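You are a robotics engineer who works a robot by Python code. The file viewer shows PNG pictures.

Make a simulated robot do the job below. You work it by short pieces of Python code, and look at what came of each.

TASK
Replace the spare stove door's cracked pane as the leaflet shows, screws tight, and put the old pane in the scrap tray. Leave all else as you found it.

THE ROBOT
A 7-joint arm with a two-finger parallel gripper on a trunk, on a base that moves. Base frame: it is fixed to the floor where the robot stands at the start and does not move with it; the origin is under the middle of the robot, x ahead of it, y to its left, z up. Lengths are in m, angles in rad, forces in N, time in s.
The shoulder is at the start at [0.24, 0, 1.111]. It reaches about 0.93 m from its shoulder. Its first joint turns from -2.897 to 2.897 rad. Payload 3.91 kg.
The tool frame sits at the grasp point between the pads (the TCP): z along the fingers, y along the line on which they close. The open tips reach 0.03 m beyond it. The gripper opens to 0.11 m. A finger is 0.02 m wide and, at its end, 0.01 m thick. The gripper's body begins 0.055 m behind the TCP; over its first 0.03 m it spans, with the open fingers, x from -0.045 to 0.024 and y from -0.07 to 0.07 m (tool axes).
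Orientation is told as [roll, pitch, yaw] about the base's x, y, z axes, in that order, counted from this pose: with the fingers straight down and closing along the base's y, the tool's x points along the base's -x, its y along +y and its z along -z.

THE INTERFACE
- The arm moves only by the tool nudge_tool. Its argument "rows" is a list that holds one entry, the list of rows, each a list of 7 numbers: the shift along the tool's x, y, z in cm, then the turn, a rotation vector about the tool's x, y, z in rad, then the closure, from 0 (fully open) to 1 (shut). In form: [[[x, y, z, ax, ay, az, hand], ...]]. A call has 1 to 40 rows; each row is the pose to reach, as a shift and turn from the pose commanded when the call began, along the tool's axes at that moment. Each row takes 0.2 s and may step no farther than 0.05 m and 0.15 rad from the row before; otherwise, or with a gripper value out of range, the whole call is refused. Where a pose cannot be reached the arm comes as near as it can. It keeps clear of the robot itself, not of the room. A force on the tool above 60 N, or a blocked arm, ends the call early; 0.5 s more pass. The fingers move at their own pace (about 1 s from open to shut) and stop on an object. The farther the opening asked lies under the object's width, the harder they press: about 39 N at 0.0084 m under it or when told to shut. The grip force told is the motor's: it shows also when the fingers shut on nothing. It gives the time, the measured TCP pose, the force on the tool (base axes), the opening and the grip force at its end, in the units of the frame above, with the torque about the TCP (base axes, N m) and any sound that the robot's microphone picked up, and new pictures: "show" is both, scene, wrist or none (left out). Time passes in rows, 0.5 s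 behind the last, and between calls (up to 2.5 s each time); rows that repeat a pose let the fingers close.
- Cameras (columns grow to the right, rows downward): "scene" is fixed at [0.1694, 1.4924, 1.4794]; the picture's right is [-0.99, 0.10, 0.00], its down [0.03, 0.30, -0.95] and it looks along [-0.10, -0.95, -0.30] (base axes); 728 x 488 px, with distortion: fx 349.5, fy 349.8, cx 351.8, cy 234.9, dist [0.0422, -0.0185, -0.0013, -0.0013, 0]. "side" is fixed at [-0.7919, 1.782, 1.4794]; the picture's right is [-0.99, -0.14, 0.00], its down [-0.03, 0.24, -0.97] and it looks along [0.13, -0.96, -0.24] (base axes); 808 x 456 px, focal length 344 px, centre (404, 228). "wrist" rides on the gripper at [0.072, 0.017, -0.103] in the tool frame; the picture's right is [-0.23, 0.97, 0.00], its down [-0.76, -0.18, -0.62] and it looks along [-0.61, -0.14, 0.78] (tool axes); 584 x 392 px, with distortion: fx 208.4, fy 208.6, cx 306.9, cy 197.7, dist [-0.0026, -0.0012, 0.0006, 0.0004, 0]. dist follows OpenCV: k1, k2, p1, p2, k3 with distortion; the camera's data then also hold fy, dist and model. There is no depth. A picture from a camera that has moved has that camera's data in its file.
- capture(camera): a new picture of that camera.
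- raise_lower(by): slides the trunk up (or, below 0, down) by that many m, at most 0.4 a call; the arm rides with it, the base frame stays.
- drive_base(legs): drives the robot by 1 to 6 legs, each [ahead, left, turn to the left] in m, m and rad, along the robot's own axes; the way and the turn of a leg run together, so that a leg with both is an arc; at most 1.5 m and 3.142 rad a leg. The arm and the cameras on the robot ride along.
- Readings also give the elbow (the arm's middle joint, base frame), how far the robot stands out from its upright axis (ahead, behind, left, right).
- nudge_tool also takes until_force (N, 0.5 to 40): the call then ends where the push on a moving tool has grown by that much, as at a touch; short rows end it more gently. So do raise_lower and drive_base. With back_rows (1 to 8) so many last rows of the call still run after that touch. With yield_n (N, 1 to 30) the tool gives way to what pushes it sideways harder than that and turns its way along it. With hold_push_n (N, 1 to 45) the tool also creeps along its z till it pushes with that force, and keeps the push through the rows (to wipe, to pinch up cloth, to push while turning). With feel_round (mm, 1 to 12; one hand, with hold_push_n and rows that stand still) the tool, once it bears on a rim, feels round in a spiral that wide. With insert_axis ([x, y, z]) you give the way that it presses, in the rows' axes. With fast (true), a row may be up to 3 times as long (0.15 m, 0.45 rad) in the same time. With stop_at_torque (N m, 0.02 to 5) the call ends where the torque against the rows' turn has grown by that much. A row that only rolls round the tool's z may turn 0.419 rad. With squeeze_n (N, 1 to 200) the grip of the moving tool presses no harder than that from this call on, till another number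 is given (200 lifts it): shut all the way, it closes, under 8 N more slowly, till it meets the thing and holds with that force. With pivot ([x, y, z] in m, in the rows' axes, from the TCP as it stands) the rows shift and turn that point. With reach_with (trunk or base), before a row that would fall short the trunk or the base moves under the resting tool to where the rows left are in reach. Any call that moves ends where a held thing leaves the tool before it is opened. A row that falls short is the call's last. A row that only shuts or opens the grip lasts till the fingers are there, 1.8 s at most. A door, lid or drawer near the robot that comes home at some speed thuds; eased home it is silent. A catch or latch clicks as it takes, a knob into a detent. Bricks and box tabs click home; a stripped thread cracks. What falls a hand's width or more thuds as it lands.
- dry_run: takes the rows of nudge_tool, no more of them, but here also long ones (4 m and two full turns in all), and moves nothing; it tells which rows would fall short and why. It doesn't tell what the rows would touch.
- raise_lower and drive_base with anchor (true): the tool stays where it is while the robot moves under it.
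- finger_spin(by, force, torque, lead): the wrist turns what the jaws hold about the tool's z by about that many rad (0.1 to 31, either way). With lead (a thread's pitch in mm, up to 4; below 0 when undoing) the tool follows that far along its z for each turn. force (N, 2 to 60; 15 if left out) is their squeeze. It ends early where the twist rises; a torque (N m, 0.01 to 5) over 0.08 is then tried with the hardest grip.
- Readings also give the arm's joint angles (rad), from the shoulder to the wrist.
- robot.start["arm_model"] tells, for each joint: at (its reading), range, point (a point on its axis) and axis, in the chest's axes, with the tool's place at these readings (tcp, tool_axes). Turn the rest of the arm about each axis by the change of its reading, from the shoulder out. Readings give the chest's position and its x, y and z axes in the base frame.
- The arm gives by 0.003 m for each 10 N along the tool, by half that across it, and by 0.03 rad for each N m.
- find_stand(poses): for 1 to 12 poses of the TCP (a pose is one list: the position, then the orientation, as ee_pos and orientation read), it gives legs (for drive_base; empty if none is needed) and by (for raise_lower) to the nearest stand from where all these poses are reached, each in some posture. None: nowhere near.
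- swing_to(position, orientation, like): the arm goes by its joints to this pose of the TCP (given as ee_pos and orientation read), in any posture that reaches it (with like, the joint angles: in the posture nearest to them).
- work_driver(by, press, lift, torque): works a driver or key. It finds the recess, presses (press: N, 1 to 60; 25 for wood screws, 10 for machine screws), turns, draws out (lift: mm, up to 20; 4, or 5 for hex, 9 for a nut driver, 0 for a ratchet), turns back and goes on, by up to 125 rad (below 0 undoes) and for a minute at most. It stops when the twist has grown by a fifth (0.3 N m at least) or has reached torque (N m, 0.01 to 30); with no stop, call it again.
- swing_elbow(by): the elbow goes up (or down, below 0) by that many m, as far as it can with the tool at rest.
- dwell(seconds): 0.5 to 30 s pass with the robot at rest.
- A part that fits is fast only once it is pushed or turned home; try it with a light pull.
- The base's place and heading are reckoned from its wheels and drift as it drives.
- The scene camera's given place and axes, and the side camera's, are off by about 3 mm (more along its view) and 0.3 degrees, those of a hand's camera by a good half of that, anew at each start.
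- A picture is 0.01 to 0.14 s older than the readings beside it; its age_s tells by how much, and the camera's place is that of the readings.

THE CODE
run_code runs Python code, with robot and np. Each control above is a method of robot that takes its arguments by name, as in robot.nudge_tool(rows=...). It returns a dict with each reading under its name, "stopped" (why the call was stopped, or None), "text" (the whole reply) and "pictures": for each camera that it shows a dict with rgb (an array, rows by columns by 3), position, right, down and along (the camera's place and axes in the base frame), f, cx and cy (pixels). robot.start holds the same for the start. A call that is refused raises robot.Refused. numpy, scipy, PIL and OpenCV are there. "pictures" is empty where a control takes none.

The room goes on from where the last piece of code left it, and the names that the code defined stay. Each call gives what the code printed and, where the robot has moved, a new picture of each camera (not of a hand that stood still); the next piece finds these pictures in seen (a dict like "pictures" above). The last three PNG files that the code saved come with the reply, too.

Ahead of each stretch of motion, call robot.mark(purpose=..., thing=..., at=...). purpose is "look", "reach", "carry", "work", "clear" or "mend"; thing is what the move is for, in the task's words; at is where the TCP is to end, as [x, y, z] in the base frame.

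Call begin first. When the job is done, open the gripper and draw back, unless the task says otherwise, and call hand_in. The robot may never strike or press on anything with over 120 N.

Request:
begin()

```text
The code runs in /workdir/runs/start0.
time_s: 0.0
ee_pos: [0.5414, 0.1273, 1.1193]
orientation: [-0.001, 0.001, -0.001]
force: [0.3, 0.0, 0.7]
ft_torque: [0.0, 0.03, -0.02]
grip_width: 0.1101
gripper_force: 0.1
joint angles: [0.726, 1.756, -1.012, 2.197, -1.072, 1.89, -1.534]
elbow: [0.5219, -0.2122, 1.1976]
trunk travel left (down, up): [-0.626, 0.056]
robot x, y, heading: [-0.0005, 0.0008, -0.002]
stands out: [0.61, 0.34, 0.34, 0.34]
chest position: [0.1405, -0.0004, 1.111]
chest axes: [[1.0, 0.0, 0.0], [0.0, 1.0, 0.0], [0.0, 0.0, 1.0]]
at 0 s; pictures: scene, wrist, side
```

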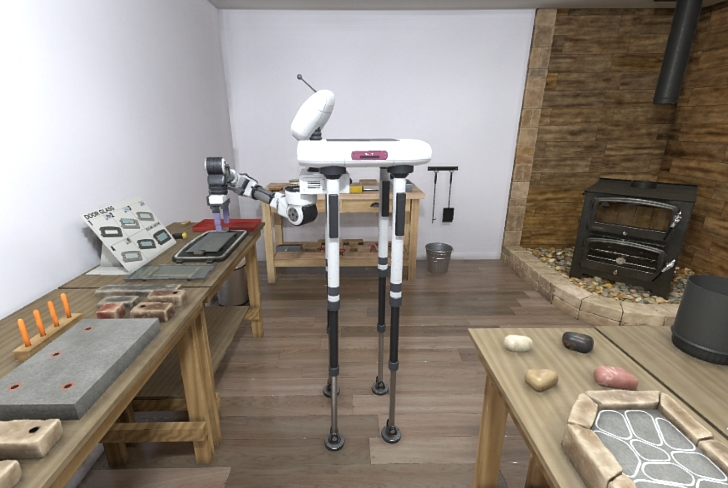

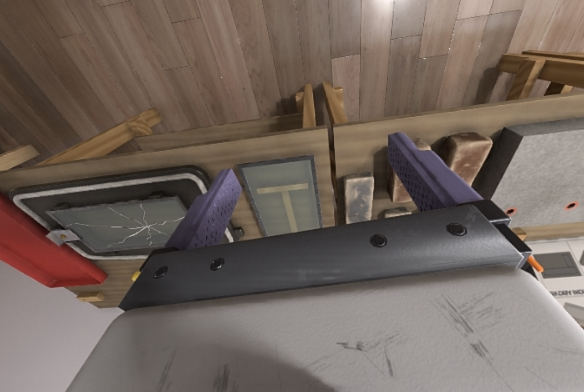

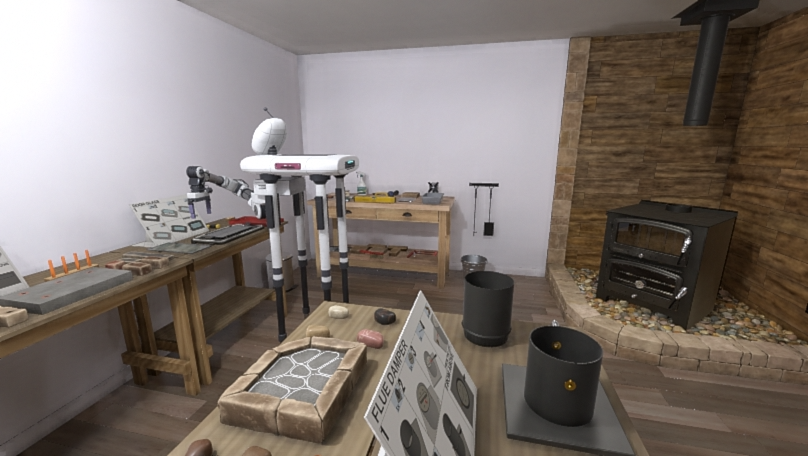

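```python
from PIL import Image
import cv2
print(robot.start.keys())
print(robot.start['arm_model'])
for k,v in robot.start['pictures'].items():
    print(k,{a:b for a,b in v.items() if a!='rgb'})
def crop(p,box,s,name):
    im=Image.fromarray(p['rgb'] if isinstance(p,dict) else p).crop(box)
    im=im.resize((int(im.width*s),int(im.height*s)),Image.BICUBIC); im.save(name)
P=robot.start['pictures']
crop(P['scene'],(60,170,290,310),6,'a.png')
crop(P['side'],(110,160,290,280),7,'b.png')
crop(P['wrist'],(0,100,350,330),4,'c.png')
```

```text
dict_keys(['stopped', 'text', 'time_s', 'ee_pos', 'orientation', 'force', 'ft_torque', 'grip_width', 'gripper_force', 'joint angles', 'elbow', 'trunk travel left (down, up)', 'robot x, y, heading', 'stands out', 'chest position', 'chest axes', 'pictures', 'arm_model'])
{'at': [0.72606, 1.75563, -1.01229, 2.19789, -1.07198, 1.89002, -1.53484], 'range': [[-2.86234, 2.86234], [-1.15192, 2.16421], [-2.56563, 2.56563], [0.03491, 2.56563], [-2.86234, 2.86234], [-2.00713, 2.00713], [-3.00197, 3.00197]], 'point': [[0.1, 0.0, 0.1], [0.1, 0.0, 0.0], [0.1794, -0.0705, 0.0199], [0.3819, -0.2103, 0.0846], [0.4091, -0.1051, 0.1368], [0.4007, 0.1271, 0.2136], [0.4007, 0.1271, 0.1436]], 'axis': [[0.0, 0.0, -1.0], [-0.6639, -0.7478, 0.0], [0.7351, -0.6526, 0.1838], [-0.4684, -0.2927, 0.8336], [-0.0344, 0.9488, 0.3139], [-0.9993, -0.0361, -0.0002], [0.0002, 0.0001, -1.0]], 'slides': [False, False, False, False, False, False, False], 'tcp': [0.4007, 0.1271, 0.0086], 'tool_axes': [[-1.0, -0.0002, -0.0002], [-0.0002, 1.0, 0.0001], [0.0002, 0.0001, -1.0]]}
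scene {'position': array([0.1694, 1.4924, 1.4794]), 'right': array([-0.9945,  0.1049,  0.    ]), 'down': array([ 0.0318,  0.3013, -0.953 ]), 'along': array([-0.1   , -0.9477, -0.303 ]), 'f': 349.5, 'cx': 351.8, 'cy': 234.9, 'fy': 349.8, 'dist': array([ 0.0422, -0.0185, -0.0013, -0.0013,  0.    ]), 'model': 'radial', 'age_s': 0.044}
wrist {'position': array([0.4673, 0.145 , 1.2227]), 'right': array([ 2.280e-01,  9.737e-01, -8.000e-04]), 'down': array([ 0.7615, -0.1779,  0.6233]), 'along': array([ 0.6067, -0.1426, -0.782 ]), 'f': 208.4, 'cx': 306.9, 'cy': 197.7, 'fy': 208.6, 'dist': array([-0.0026, -0.0012,  0.0006,  0.0004,  0.    ]), 'model': 'radial', 'age_s': 0.039}
side {'position': array([-0.7919,  1.782 ,  1.4794]), 'right': array([-0.9907, -0.136 ,  0.    ]), 'down': array([-0.033 ,  0.2403, -0.9701]), 'along': array([ 0.132 , -0.9611, -0.2425]), 'f': 343.7, 'cx': 404.0, 'cy': 228.0, 'age_s': 0.022}
at 0 s; pictures: a.png, b.png, c.png
```

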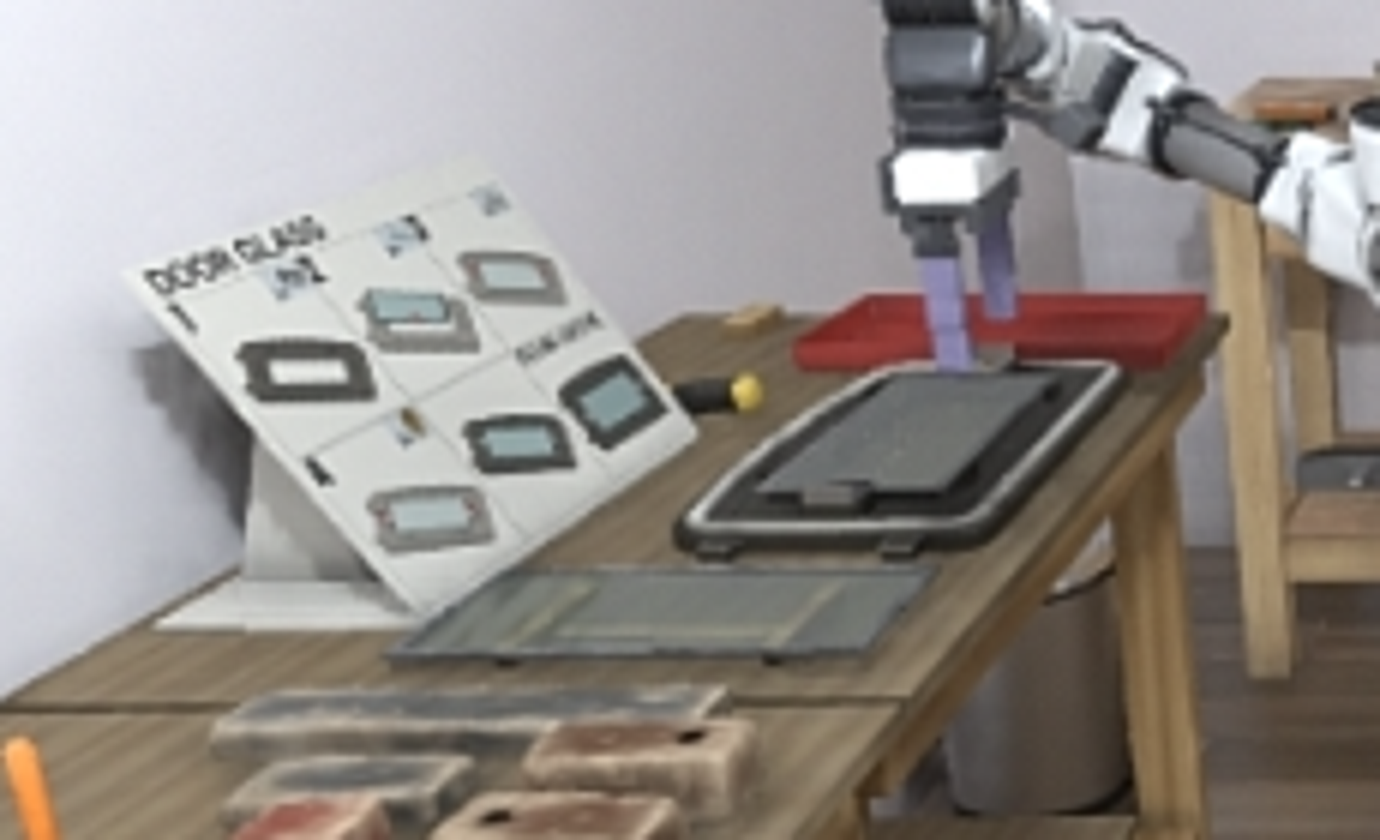

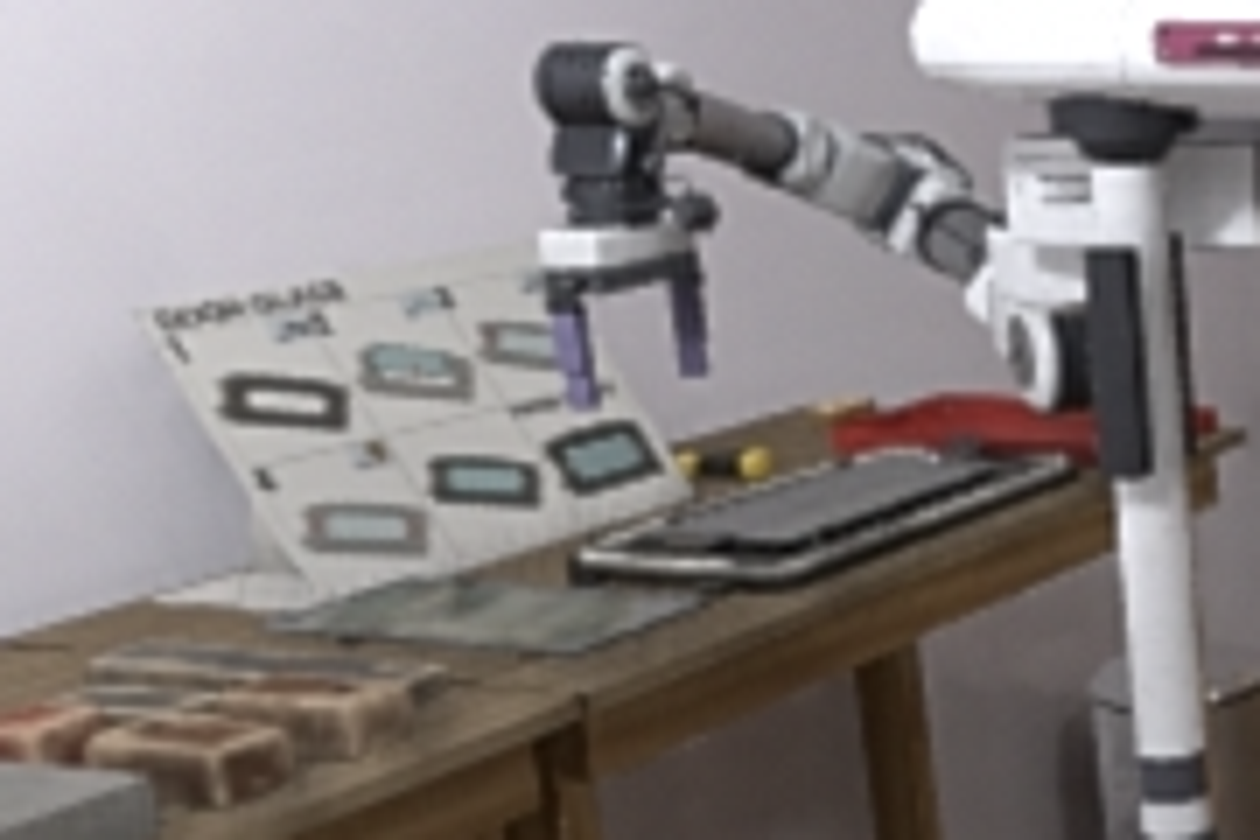

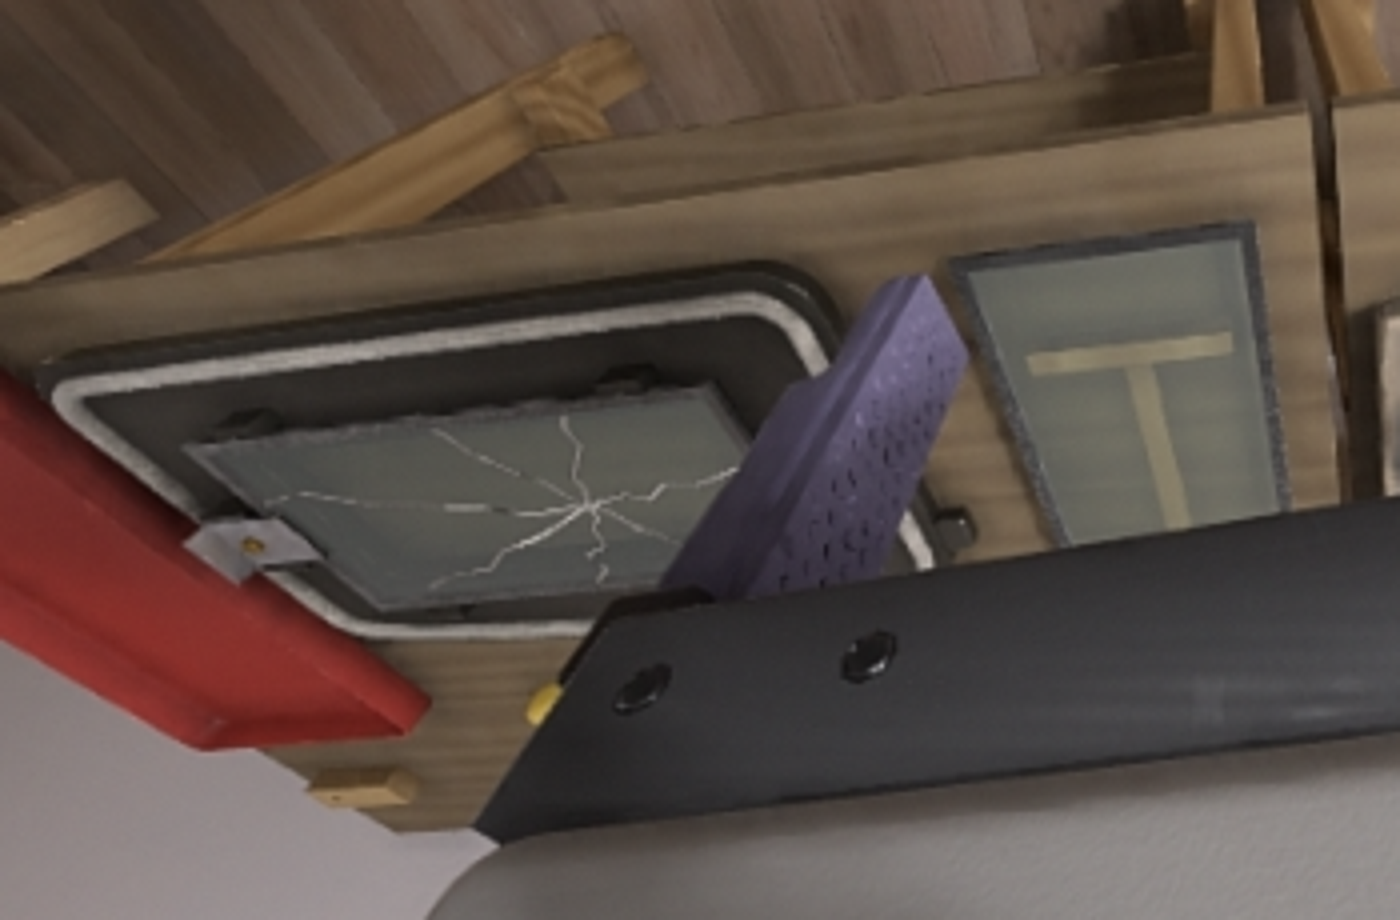

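```python
from scipy.spatial.transform import Rotation as Rot, Slerp
def KD(p):
    K=np.array([[p['f'],0,p['cx']],[0,p.get('fy',p['f']),p['cy']],[0,0,1.]])
    D=np.array(p.get('dist',np.zeros(5)),float)
    return K,D
def camR(p):
    M=np.array([p['right'],p['down'],p['along']],float).T
    u,s,vt=np.linalg.svd(M); return u@vt
def ray(p,uv):
    K,D=KD(p)
    n=cv2.undistortPoints(np.array([[uv]],float),K,D)[0,0]
    d=camR(p)@np.array([n[0],n[1],1]); return np.array(p['position'],float),d/np.linalg.norm(d)
def onz(p,uv,z):
    o,d=ray(p,uv); return o+d*(z-o[2])/d[2]
def proj(p,X):
    K,D=KD(p); X=np.atleast_2d(np.array(X,float))
    c=(X-p['position'])@camR(p)
    return cv2.projectPoints(c,np.zeros(3),np.zeros(3),K,D)[0].reshape(-1,2)
def tri(*obs):
    A=np.zeros((3,3));b=np.zeros(3)
    for p,uv in obs:
        o,d=ray(p,uv);M=np.eye(3)-np.outer(d,d);A+=M;b+=M@o
    X=np.linalg.solve(A,b)
    return X.round(4),[ (proj(p,X)[0]-uv).round(1) for p,uv in obs]
np.set_printoptions(precision=4,suppress=True,linewidth=150)
sa=lambda x,y:(60+(x+.5)/6-.5,170+(y+.5)/6-.5)
sb=lambda x,y:(110+(x+.5)/7-.5,160+(y+.5)/7-.5)
sc=lambda x,y:((x+.5)/4-.5,100+(y+.5)/4-.5)
S,W,D_=P['scene'],P['wrist'],P['side']
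print('newpane near-left',tri((S,sa(862,652)),(W,sc(1254,222)),(D_,sb(575,652))))
print('newpane near-right',tri((S,sa(938,567)),(W,sc(946,258))))
print('bench corner',tri((S,sa(908,697)),(W,sc(1308,110))))
print('old pane nr',tri((S,sa(1060,376)),(W,sc(182,446))))
print('old pane nl',tri((S,sa(945,492)),(W,sc(712,383))))
print('old pane fr',tri((S,sa(905,374)),(W,sc(380,610))))
print('driver end',tri((S,sa(746,392)),(W,sc(545,705)),(D_,sb(755,463))))
print('leaflet tl',tri((S,sa(120,268)),(D_,sb(135,308))))
print('leaflet bl',tri((S,sa(420,615)),(D_,sb(318,595))))
print('leaflet br',tri((S,sa(698,432)),(D_,sb(693,495))))
print('block',tri((S,sa(752,318)),(W,sc(362,785))))
```

```text
newpane near-left (array([0.6397, 0.1168, 0.8749]), [array([-1.3, -0.2]), array([ 0.4, -1.5]), array([ 0.7, -0. ])])
newpane near-right (array([ 0.6243, -0.0296,  0.8763]), [array([-0.6, -0.1]), array([-0.5, -1.2])])
bench corner (array([0.6016, 0.1482, 0.8542]), [array([-0.8, -0.2]), array([-0.5, -1.7])])
old pane nr (array([ 0.6299, -0.4879,  0.8845]), [array([-0.8, -0. ]), array([-1.9, -1.5])])
old pane nl (array([ 0.6565, -0.1722,  0.8857]), [array([-1.1, -0.3]), array([-1.1, -2.3])])
old pane fr (array([ 0.7662, -0.4801,  0.8949]), [array([-0.5, -0.3]), array([-0.3, -1.3])])
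driver end (array([ 0.9079, -0.4808,  0.8803]), [array([-0.2, -0.2]), array([ 1.8, -0.3]), array([ 0.7, -0.2])])
leaflet tl (array([1.1044, 0.0043, 1.1249]), [array([-0. ,  0.1]), array([ 0. , -0.1])])
leaflet bl (array([0.9471, 0.0383, 0.8844]), [array([ 0.1, -0.5]), array([-0.1,  0.3])])
leaflet br (array([ 0.9191, -0.3906,  0.8685]), [array([-0. ,  0.4]), array([ 0.1, -0.3])])
block (array([ 0.9853, -0.7398,  0.8792]), [array([0.2, 0.3]), array([-0.2,  0.8])])
at 0 s; pictures: none, as the robot has not moved
```

```python
def avg(cam,n=6):
    ps=[robot.capture(camera=cam)['pictures'][cam] for i in range(n)]
    p=dict(ps[-1]); p['rgb']=np.mean([q['rgb'].astype(float) for q in ps],0).round().astype(np.uint8); return p
S0=avg('scene',8); D0=avg('side',8); W0=avg('wrist',4)
src=np.float32([sa(120,268),sa(480,150),sa(698,432),sa(420,615)])
H=cv2.getPerspectiveTransform(src,np.float32([[0,0],[1260,0],[1260,890],[0,890]]))
Image.fromarray(cv2.warpPerspective(S0['rgb'],H,(1260,890),flags=cv2.INTER_CUBIC)).save('a.png')
def ortho(p,z,x0,x1,y0,y1,s,name=None,grid=None):
    # image: up = +x, left=+y
    ys=np.arange(y1,y0,-1/s); xs=np.arange(x1,x0,-1/s)
    Y,X=np.meshgrid(ys,xs); Pw=np.stack([X,Y,np.full_like(X,z)],-1).reshape(-1,3)
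    c=(Pw-p['position'])@camR(p); K,D=KD(p)
    x=c[:,0]/c[:,2];y=c[:,1]/c[:,2];r2=x*x+y*y;k=1+D[0]*r2+D[1]*r2**2
    u=(x*k+2*D[2]*x*y+D[3]*(r2+2*x*x))*K[0,0]+K[0,2]; v=(y*k+D[2]*(r2+2*y*y)+2*D[3]*x*y)*K[1,1]+K[1,2]
    u[(c[:,2]<=0)|(r2>5)]=-100
    im=cv2.remap(p['rgb'],u.reshape(X.shape).astype(np.float32),v.reshape(X.shape).astype(np.float32),cv2.INTER_CUBIC)
    if grid:
        for gx in np.arange(np.ceil(x0/grid)*grid,x1,grid):
            r=int(round((x1-gx)*s)); cv2.line(im,(0,r),(12,r),(0,255,0),1); cv2.putText(im,'%.3f'%gx,(14,r+4),0,.4,(0,255,0),1)
            for gy in np.arange(np.ceil(y0/grid)*grid,y1,grid):
                cv2.circle(im,(int(round((y1-gy)*s)),r),1,(0,255,0),-1)
        for gy in np.arange(np.ceil(y0/grid)*grid,y1,grid):
            cc=int(round((y1-gy)*s)); cv2.line(im,(cc,0),(cc,12),(0,255,0),1); cv2.putText(im,'%.3f'%gy,(cc-22,24),0,.4,(0,255,0),1)
    if name: Image.fromarray(im).save(name)
    return im
ortho(S0,0.88,0.5,1.2,-0.9,0.25,1200,'b.png',0.05)
ortho(W0,0.88,0.5,1.2,-0.9,0.25,1200,'c.png',0.05)
```

```text
at 0 s; pictures: a.png, b.png, c.png
```

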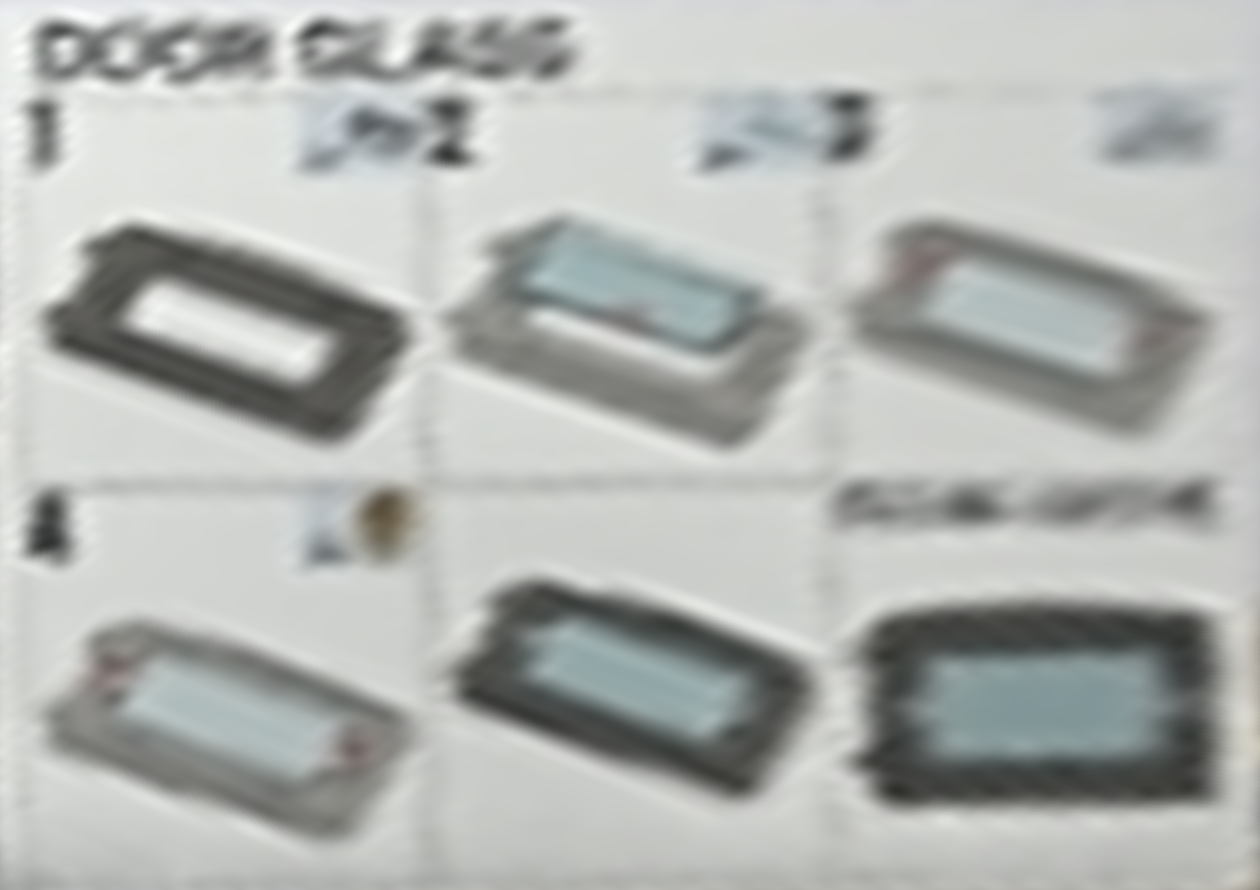

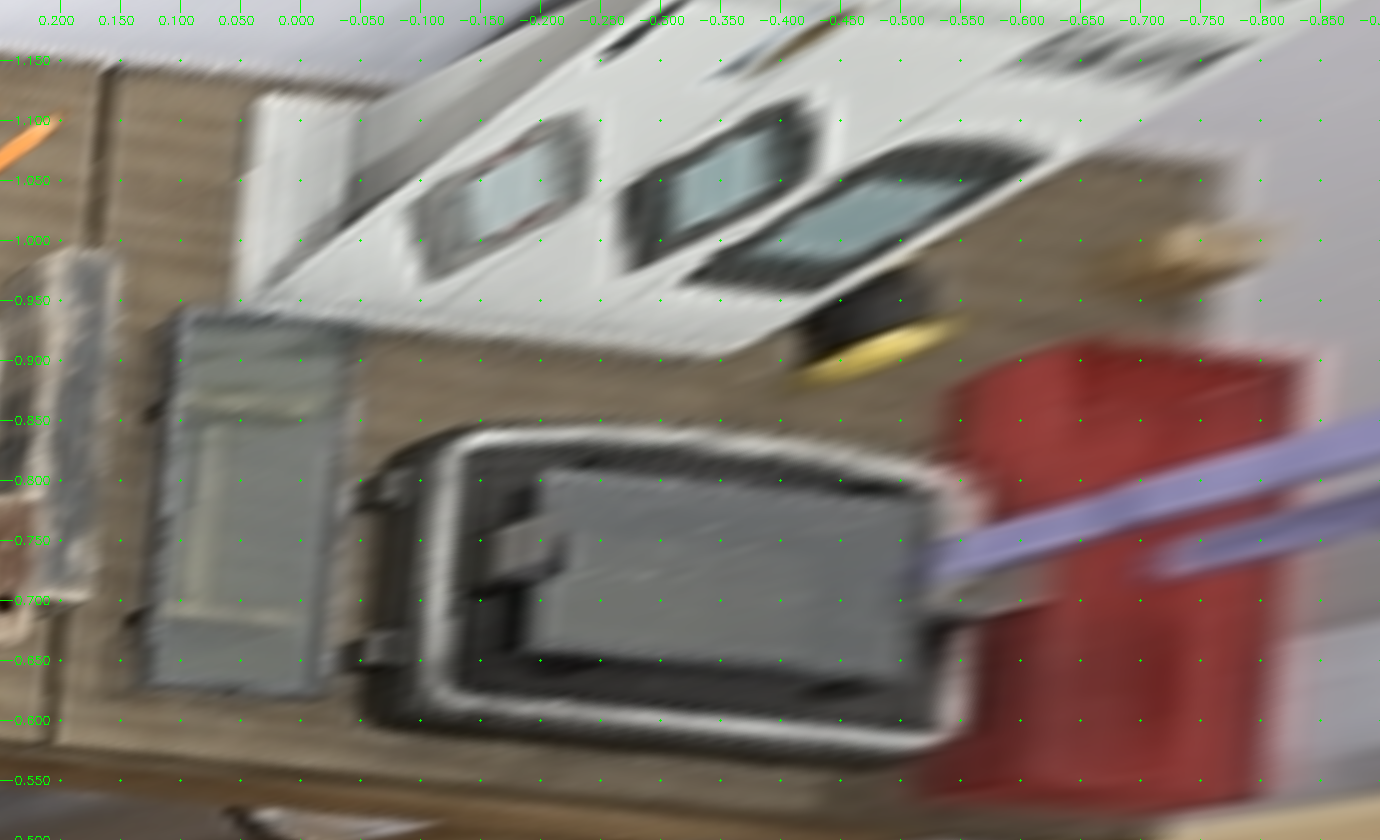

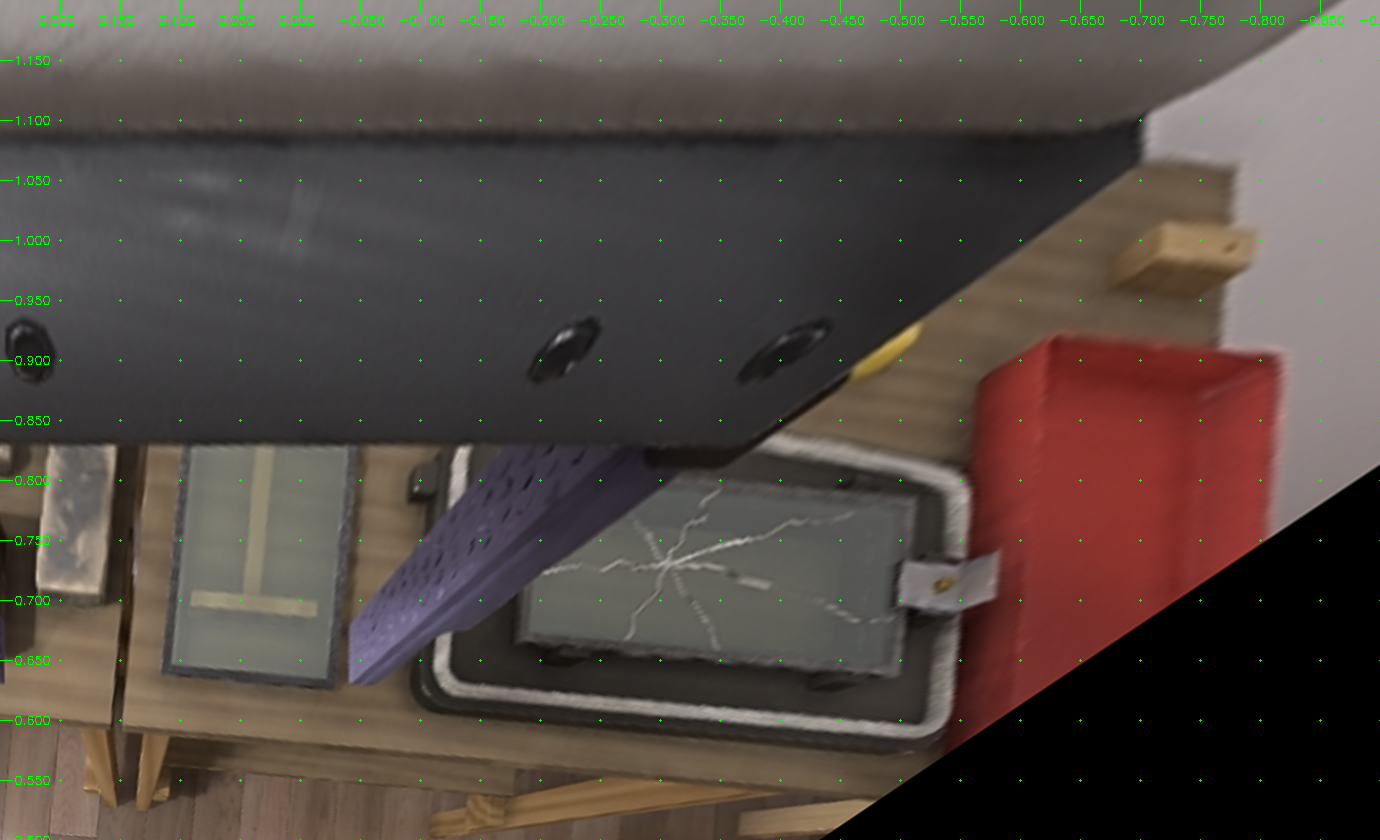

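```python
R0=np.diag([-1.,1,-1])
def o2R(o): return Rot.from_euler('xyz',o).as_matrix()@R0
def R2o(R): return Rot.from_matrix(R@R0.T).as_euler('xyz')
last=robot.start
def rep(r):
    global last; last=r
    print('t',r['time_s'],'stop',r['stopped'],'pos',r['ee_pos'],'ori',r['orientation'],'F',r['force'],'T',r['ft_torque'],'w',r['grip_width'],'gf',r['gripper_force'],'\n q',r['joint angles'],'elbow',r['elbow'])
    for l in r['text'].split('\n'):
        if not any(l.startswith(k) for k in ['time_s','ee_pos','orientation','force:','ft_torque','grip_width','gripper_force','joint angles','elbow','trunk travel','robot x','stands out','chest']): print('  |',l)
    return r
robot.mark(purpose='reach',thing='spare stove door',at=[0.62,-0.143,1.119])
r=rep(robot.drive_base(legs=[[0.08,-0.27,0]]))
print(r['robot x, y, heading'],r['chest position'])
W1=avg('wrist',4)
ortho(W1,0.89,0.5,1.2,-0.9,0.25,1200,'c.png',0.05)
```

```text
t 2.8 stop None pos [0.6201, -0.1435, 1.1202] ori [0.0, 0.0, -0.002] F [0.2, -0.4, -0.2] T [0.01, -0.03, 0.02] w 0.1101 gf 0.1 
 q [0.726, 1.756, -1.012, 2.197, -1.072, 1.89, -1.534] elbow [0.6023, -0.4814, 1.1966]
[0.0813, -0.2709, -0.001] [0.2187, -0.2698, 1.1114]
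at 3 s; pictures: scene, wrist, side, c.png
```

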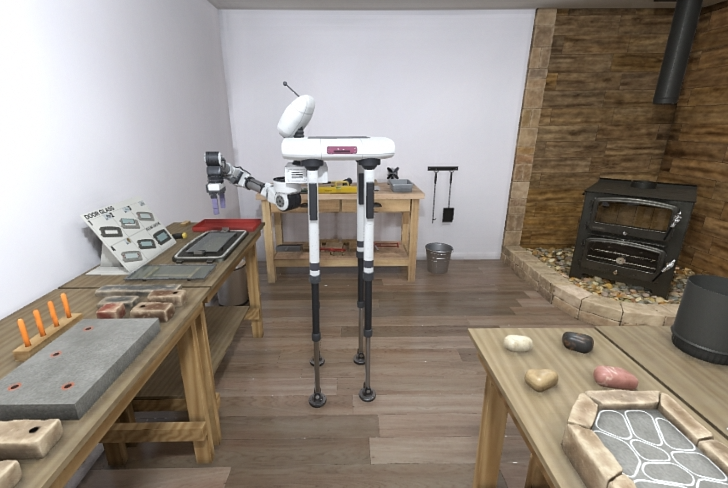

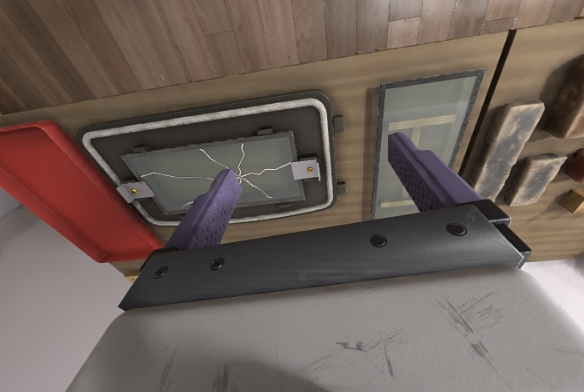

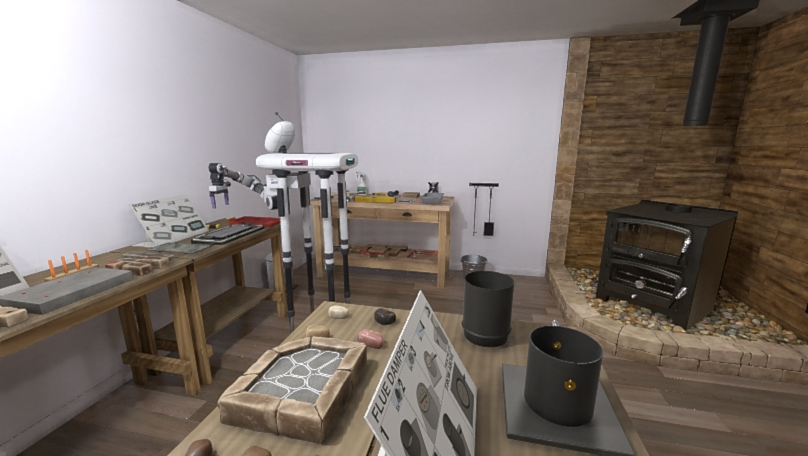

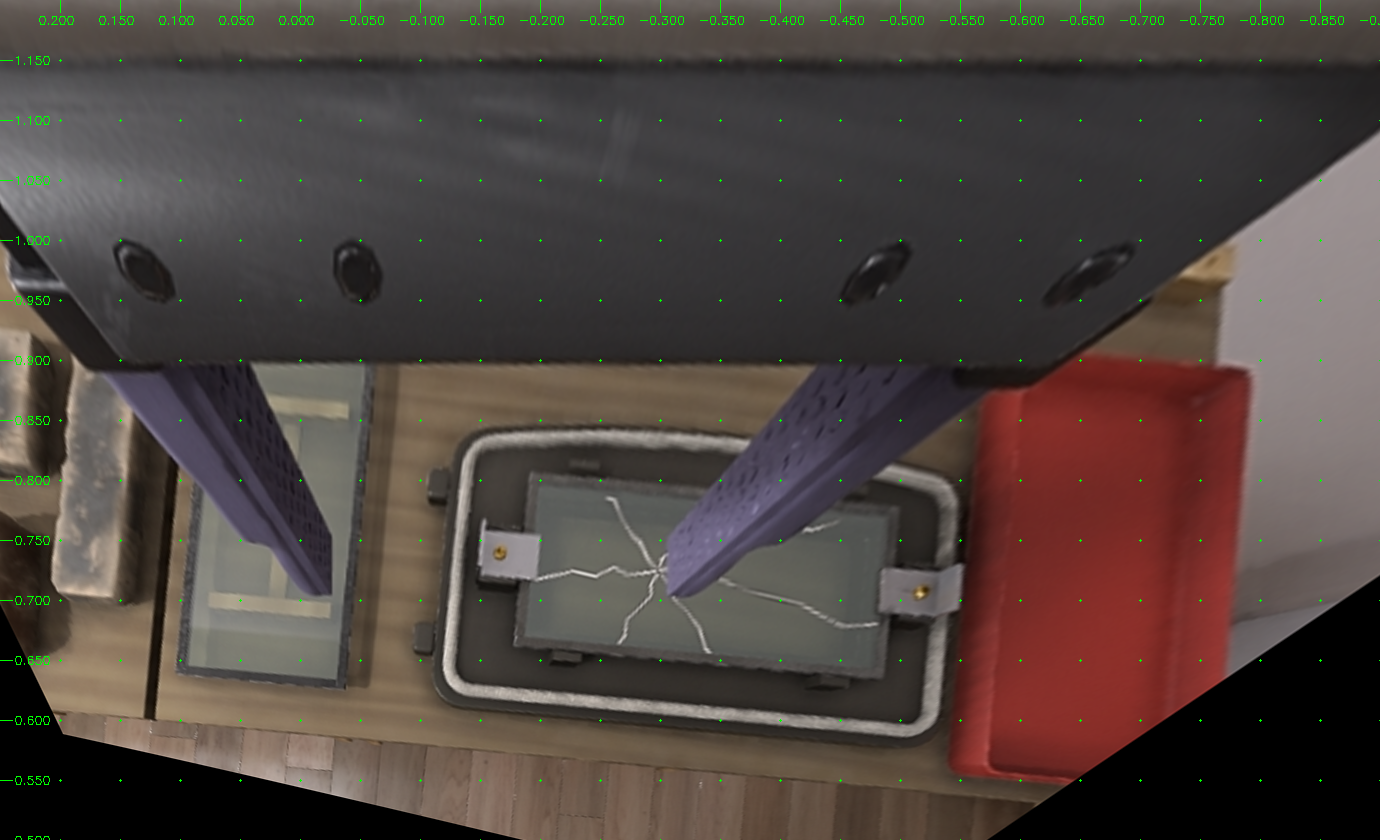

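```python
from scipy.optimize import least_squares
AM=robot.start['arm_model']; QR=np.array(AM['range'])
def fk(q,chest=None,pts=False):
    chest=np.array(last['chest position']) if chest is None else np.array(chest)
    CA=np.array(last['chest axes']).T
    R=np.eye(3);t=np.zeros(3);out=[]
    for i in range(7):
        a=np.array(AM['axis'][i]);a=a/np.linalg.norm(a);p=np.array(AM['point'][i])
        out.append(chest+CA@(R@p+t))
        Ri=Rot.from_rotvec(a*(q[i]-AM['at'][i])).as_matrix()
        t=R@(p-Ri@p)+t;R=R@Ri
    pos=chest+CA@(R@np.array(AM['tcp'])+t); Rt=CA@R@np.array(AM['tool_axes']).T
    return (pos,Rt,np.array(out)) if pts else (pos,Rt)
def ik(pos,R,q0,chest=None,w=0.002):
    q0=np.clip(np.array(q0,float),QR[:,0]+1e-3,QR[:,1]-1e-3)
    def f(q):
        p,Rt=fk(q,chest); return np.r_[p-pos,0.3*Rot.from_matrix(Rt@R.T).as_rotvec(),w*(q-q0)]
    s=least_squares(f,q0,bounds=(QR[:,0],QR[:,1])); return s.x,np.linalg.norm(s.fun[:6])
def cur(): return np.array(last['ee_pos'],float),o2R(last['orientation'])
cmd={'p':cur()[0],'R':cur()[1],'h':0.0}
def w2h(w): return float(np.clip(1-w/0.11,0,1))
def path(wps,step=0.03,astep=0.12,start=None,ease=True):
    # wps: list of (p,R,h[,step]); returns absolute rows
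    p0,Ra,h0=start or (cmd['p'],cmd['R'],cmd['h']); out=[]
    for k,wp in enumerate(wps):
        p1=np.array(wp[0],float) if wp[0] is not None else p0; R1=wp[1] if wp[1] is not None else Ra; h1=wp[2] if wp[2] is not None else h0
        st=wp[3] if len(wp)>3 else step
        rv=Rot.from_matrix(Ra.T@R1).as_rotvec()
        n=max(1,int(np.ceil(max(np.linalg.norm(p1-p0)/st,np.linalg.norm(rv)/astep)-1e-6)))
        for i in range(1,n+1):
            s=i/n; out.append((p0+(p1-p0)*s,Ra@Rot.from_rotvec(rv*s).as_matrix(),h1))
        p0,Ra,h0=p1,R1,h1
    return out
def torows(ab):
    p0,Ra=cmd['p'],cmd['R']
    return [[*map(float,(Ra.T@(p-p0))*100),*map(float,Rot.from_matrix(Ra.T@R).as_rotvec()),float(h)] for p,R,h in ab]
def run(ab,**kw):
    r=robot.nudge_tool(rows=[torows(ab)],**kw); rep(r)
    if r['stopped'] or any(k in kw for k in('yield_n','hold_push_n')):
        cmd['p'],cmd['R']=cur(); cmd['h']=ab[-1][2]
    else:
        cmd['p'],cmd['R'],cmd['h']=ab[-1]
    print('  err mm',((cur()[0]-cmd['p'])*1000).round(1),'rot',Rot.from_matrix(cur()[1]@cmd['R'].T).as_rotvec().round(3))
    return r
def go(wps,step=0.04,astep=0.14,**kw): return run(path(wps,step,astep),**kw)
def dry(wps,step=0.1,astep=0.4):
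    r=robot.dry_run(rows=[torows(path(wps,step,astep))]); print(r['text']); return r
def sync(): cmd['p'],cmd['R']=cur()
print(fk(last['joint angles']),cur())
crop(np.ascontiguousarray(W1['rgb'][::-1,::-1]),(584-360,392-240,584-60,392-80),5,'a.png')
Rl=o2R([0,-0.5,0])
dry([((0.80,-0.24,1.10),Rl,0)])
print(ik(np.array([0.80,-0.24,1.10]),Rl,last['joint angles']))
CP=np.array([0.072,0.017,-0.103])
p_,R_=cur(); print(R_.T@(W1['position']-p_), R_.T@camR(W1))
CR=R_.T@camR(W1)
def vcam(p,R):
    c=dict(W1); M=R@CR; c.update(position=np.array(p)+R@CP,right=M[:,0],down=M[:,1],along=M[:,2]); return c
for pp,oo in [((0.80,-0.24,1.10),[0,-0.5,0]),((0.85,-0.22,1.12),[0,-0.6,0]),((0.85,-0.22,1.15),[0,-0.5,0])]:
    print(proj(vcam(pp,o2R(oo)),[[1.104,0.004,1.125],[1.07,-0.41,1.125],[0.947,0.038,0.87],[0.92,-0.39,0.87],[0.91,-0.48,0.88],[1.05,-0.45,0.87],[0.985,-0.73,0.88]]).round().tolist())
```

```text
(array([ 0.6201, -0.144 ,  1.1203]), array([[-1.    ,  0.0048,  0.0006],
       [ 0.0048,  1.    ,  0.0002],
       [-0.0006,  0.0002, -1.    ]])) (array([ 0.6201, -0.1435,  1.1202]), array([[-1.   ,  0.002,  0.   ],
       [ 0.002,  1.   ,  0.   ],
       [ 0.   ,  0.   , -1.   ]]))
every row is in reach
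(array([ 0.9838,  1.7195, -1.1788,  2.0997, -1.696 ,  1.6168, -2.0267]), np.float64(1.5147616008684476e-05))
[ 0.0745  0.018  -0.1028] [[-0.2276 -0.7618 -0.6065]
 [ 0.9738 -0.1784 -0.1413]
 [-0.0006 -0.6227  0.7824]]
[[482.0, 248.0], [248.0, 277.0], [490.0, 57.0], [219.0, 111.0], [166.0, 124.0], [228.0, 160.0], [93.0, 174.0]]
[[473.0, 216.0], [224.0, 252.0], [497.0, -12.0], [176.0, 61.0], [114.0, 78.0], [199.0, 126.0], [47.0, 144.0]]
[[472.0, 213.0], [224.0, 247.0], [478.0, 3.0], [190.0, 67.0], [134.0, 80.0], [208.0, 130.0], [66.0, 144.0]]
at 3 s; pictures: scene, wrist, side, a.png
```

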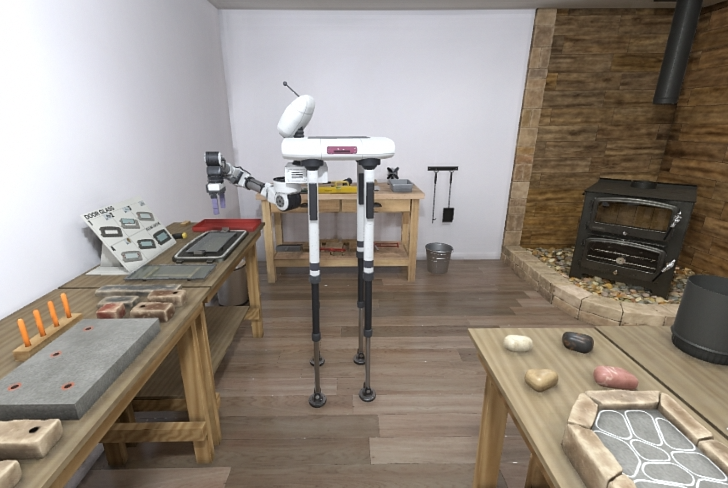

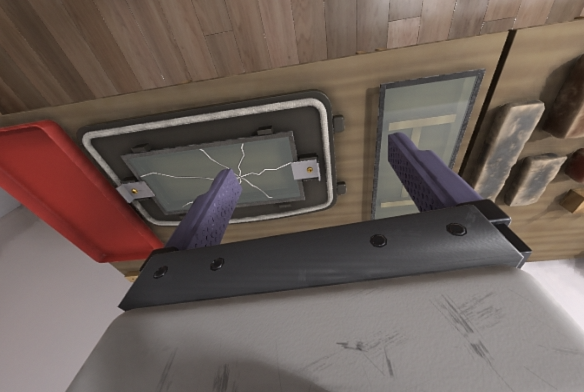

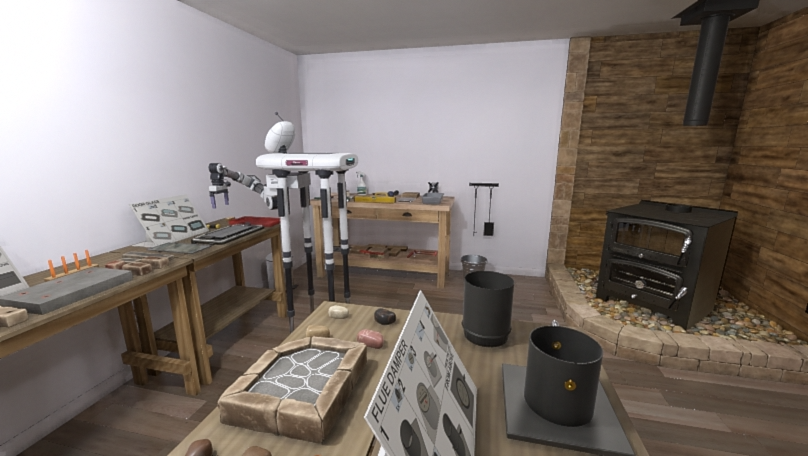

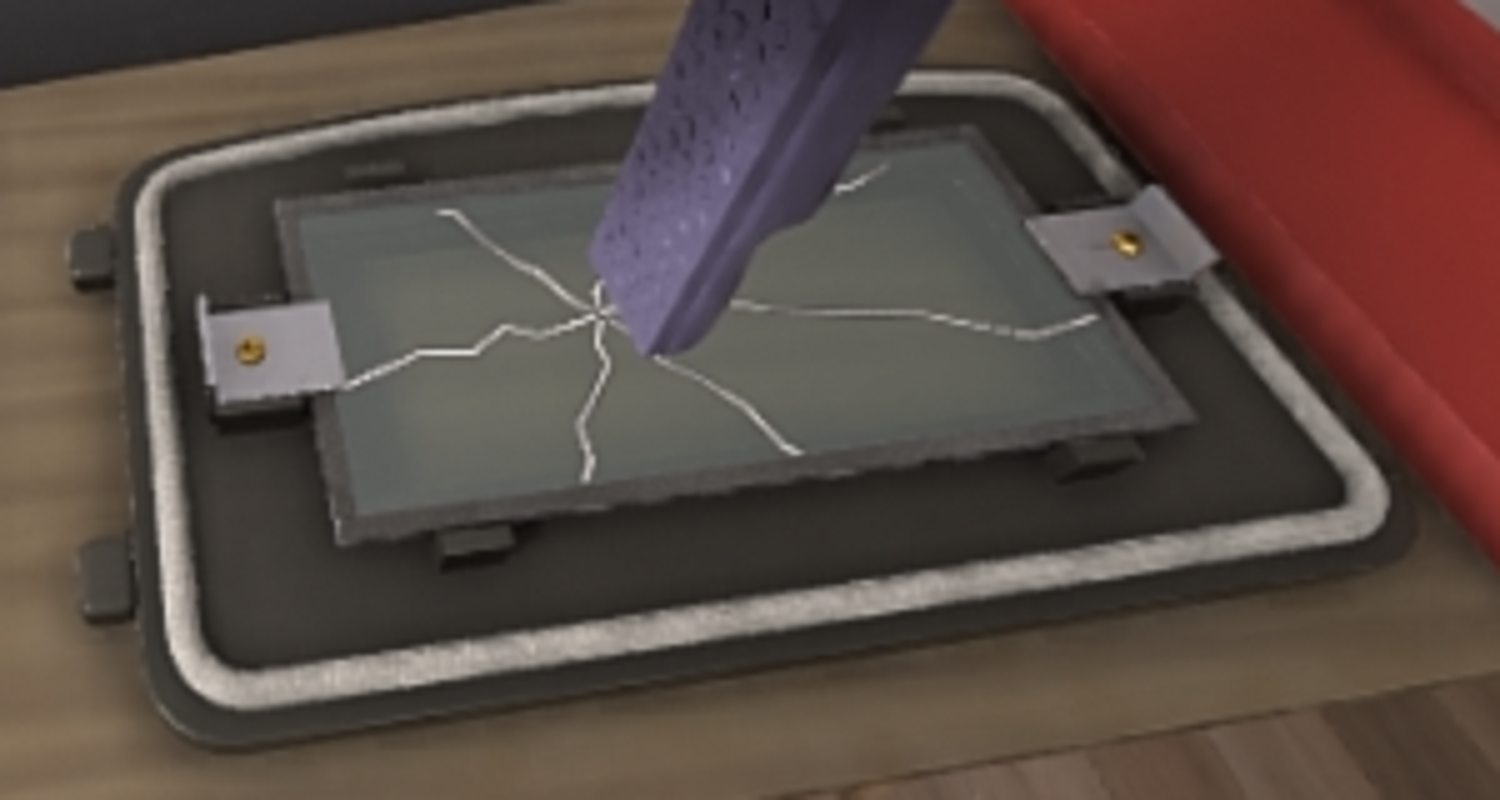

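```python
robot.mark(purpose='look',thing='leaflet',at=[0.84,-0.24,1.13])
r=go([((0.84,-0.24,1.13),o2R([0,-0.62,0]),0)])
W2=avg('wrist',6)
crop(np.ascontiguousarray(W2['rgb'][::-1,::-1]),(60,120,584,392),3,'a.png')
p_,R_=cur(); print(R_.T@(W2['position']-p_))
```

```text
t 4.7 stop None pos [0.839, -0.2415, 1.1297] ori [-0.003, -0.614, 0.004] F [0.5, 0.3, -0.6] T [0.01, 0.01, 0.0] w 0.1101 gf 0.1 
 q [0.965, 1.775, -1.189, 2.018, -1.761, 1.531, -2.07] elbow [0.545, -0.54, 1.1944]
  | joints allow a turn about the tool's z of: [5.236, -0.873]
  err mm [-1.  -1.5 -0.3] rot [-0.002  0.006  0.002]
[ 0.0747  0.0191 -0.1035]
at 5 s; pictures: scene, wrist, side, a.png
```

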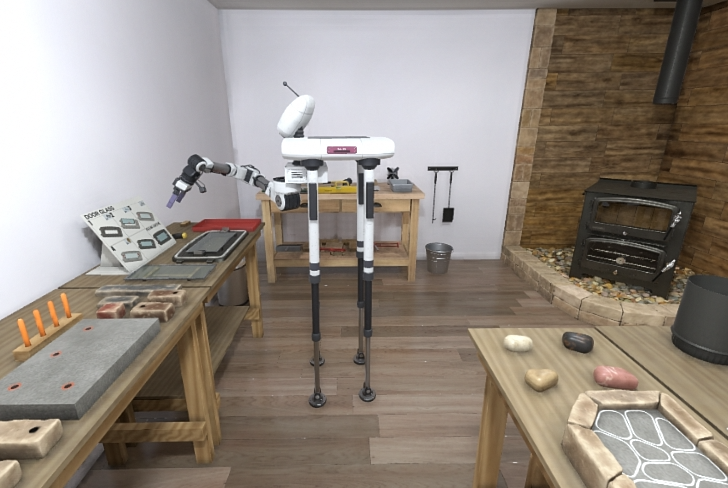

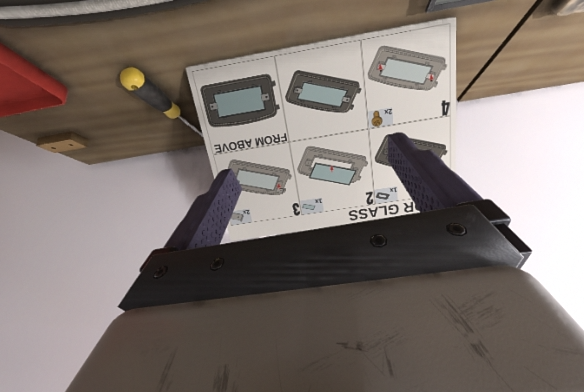

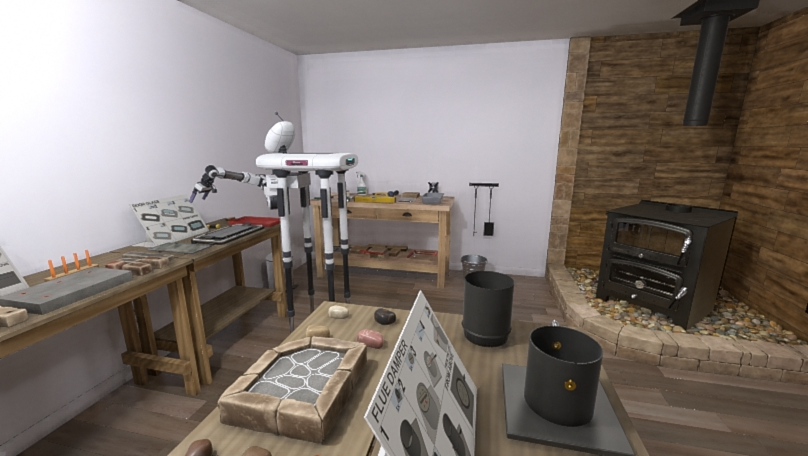

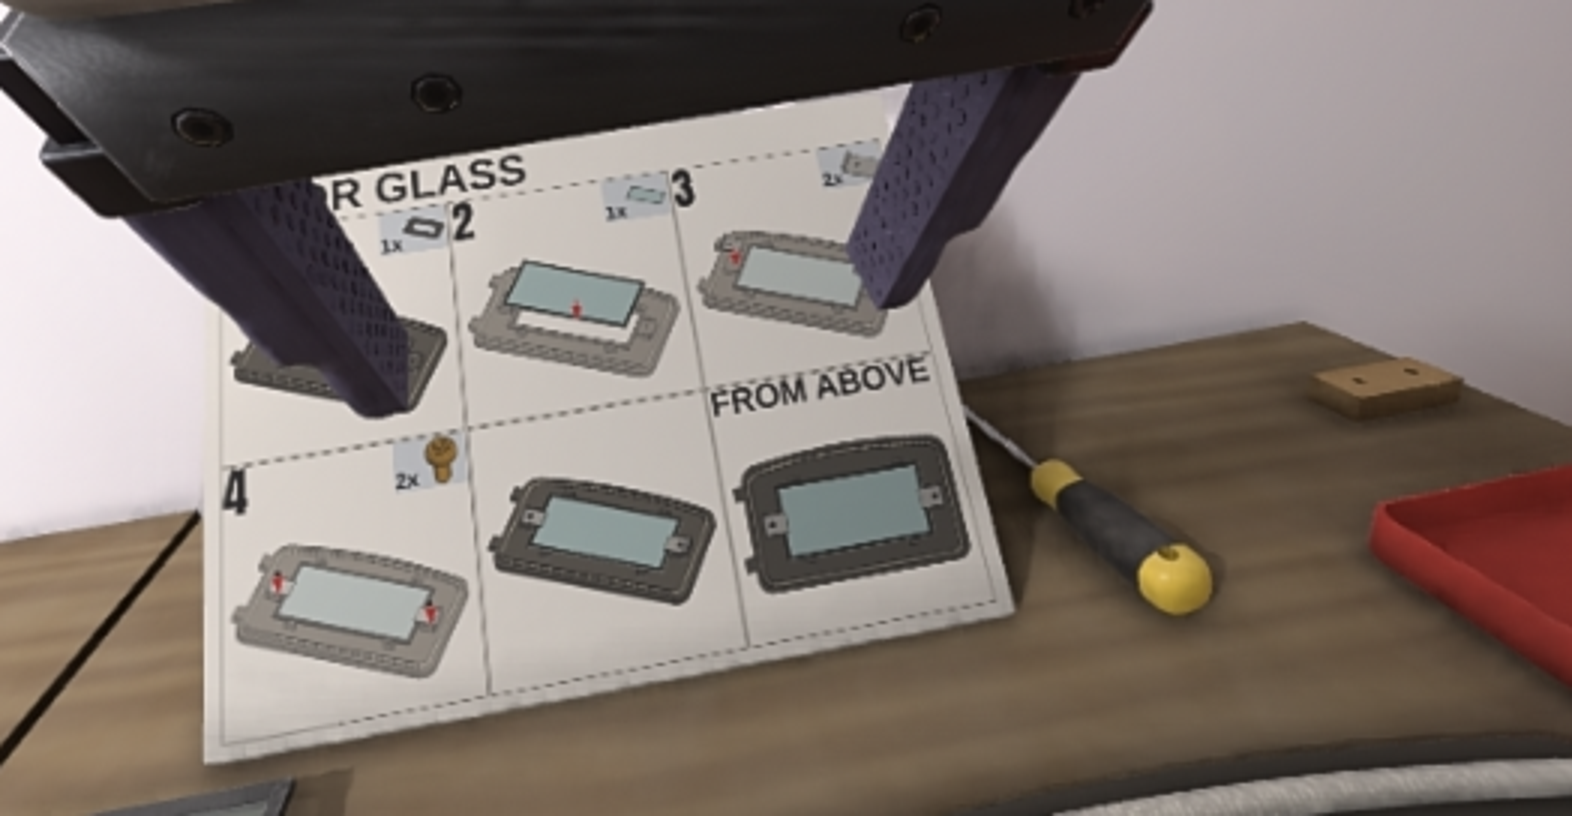

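```python
def zoom(p,box,s,name,g=10,pts=None,gam=1.0):
    a=p['rgb'] if isinstance(p,dict) else p
    x0,y0,x1,y1=box
    M=np.array([[1/s,0,x0],[0,1/s,y0]],float)
    im=cv2.warpAffine(a,M,(int((x1-x0)*s),int((y1-y0)*s)),flags=cv2.INTER_CUBIC|cv2.WARP_INVERSE_MAP)
    if gam!=1: im=(255*(im/255.)**gam).astype(np.uint8)
    if g:
        for x in range(int(np.ceil(x0/g)*g),x1,g):
            c=int((x-x0)*s);cv2.line(im,(c,0),(c,8),(0,255,0),1);cv2.putText(im,str(x),(c-12,20),0,.38,(0,255,0),1)
        for y in range(int(np.ceil(y0/g)*g),y1,g):
            c=int((y-y0)*s);cv2.line(im,(0,c),(8,c),(0,255,0),1);cv2.putText(im,str(y),(10,c+4),0,.38,(0,255,0),1)
    if pts is not None:
        for u,v in proj(p,pts): cv2.circle(im,(int(round((u-x0)*s)),int(round((v-y0)*s))),2,(255,0,255),-1)
    Image.fromarray(im).save(name)
    return lambda x,y:(x0+x/s,y0+y/s)
z2=zoom(W2,(0,0,240,170),6,'a.png')
z1=zoom(W1,(70,80,360,240),5,'b.png',gam=0.7)
z0=zoom(W0,(0,120,340,320),4.5,'c.png',gam=0.7)
```

```text
at 5 s; pictures: a.png, b.png, c.png
```

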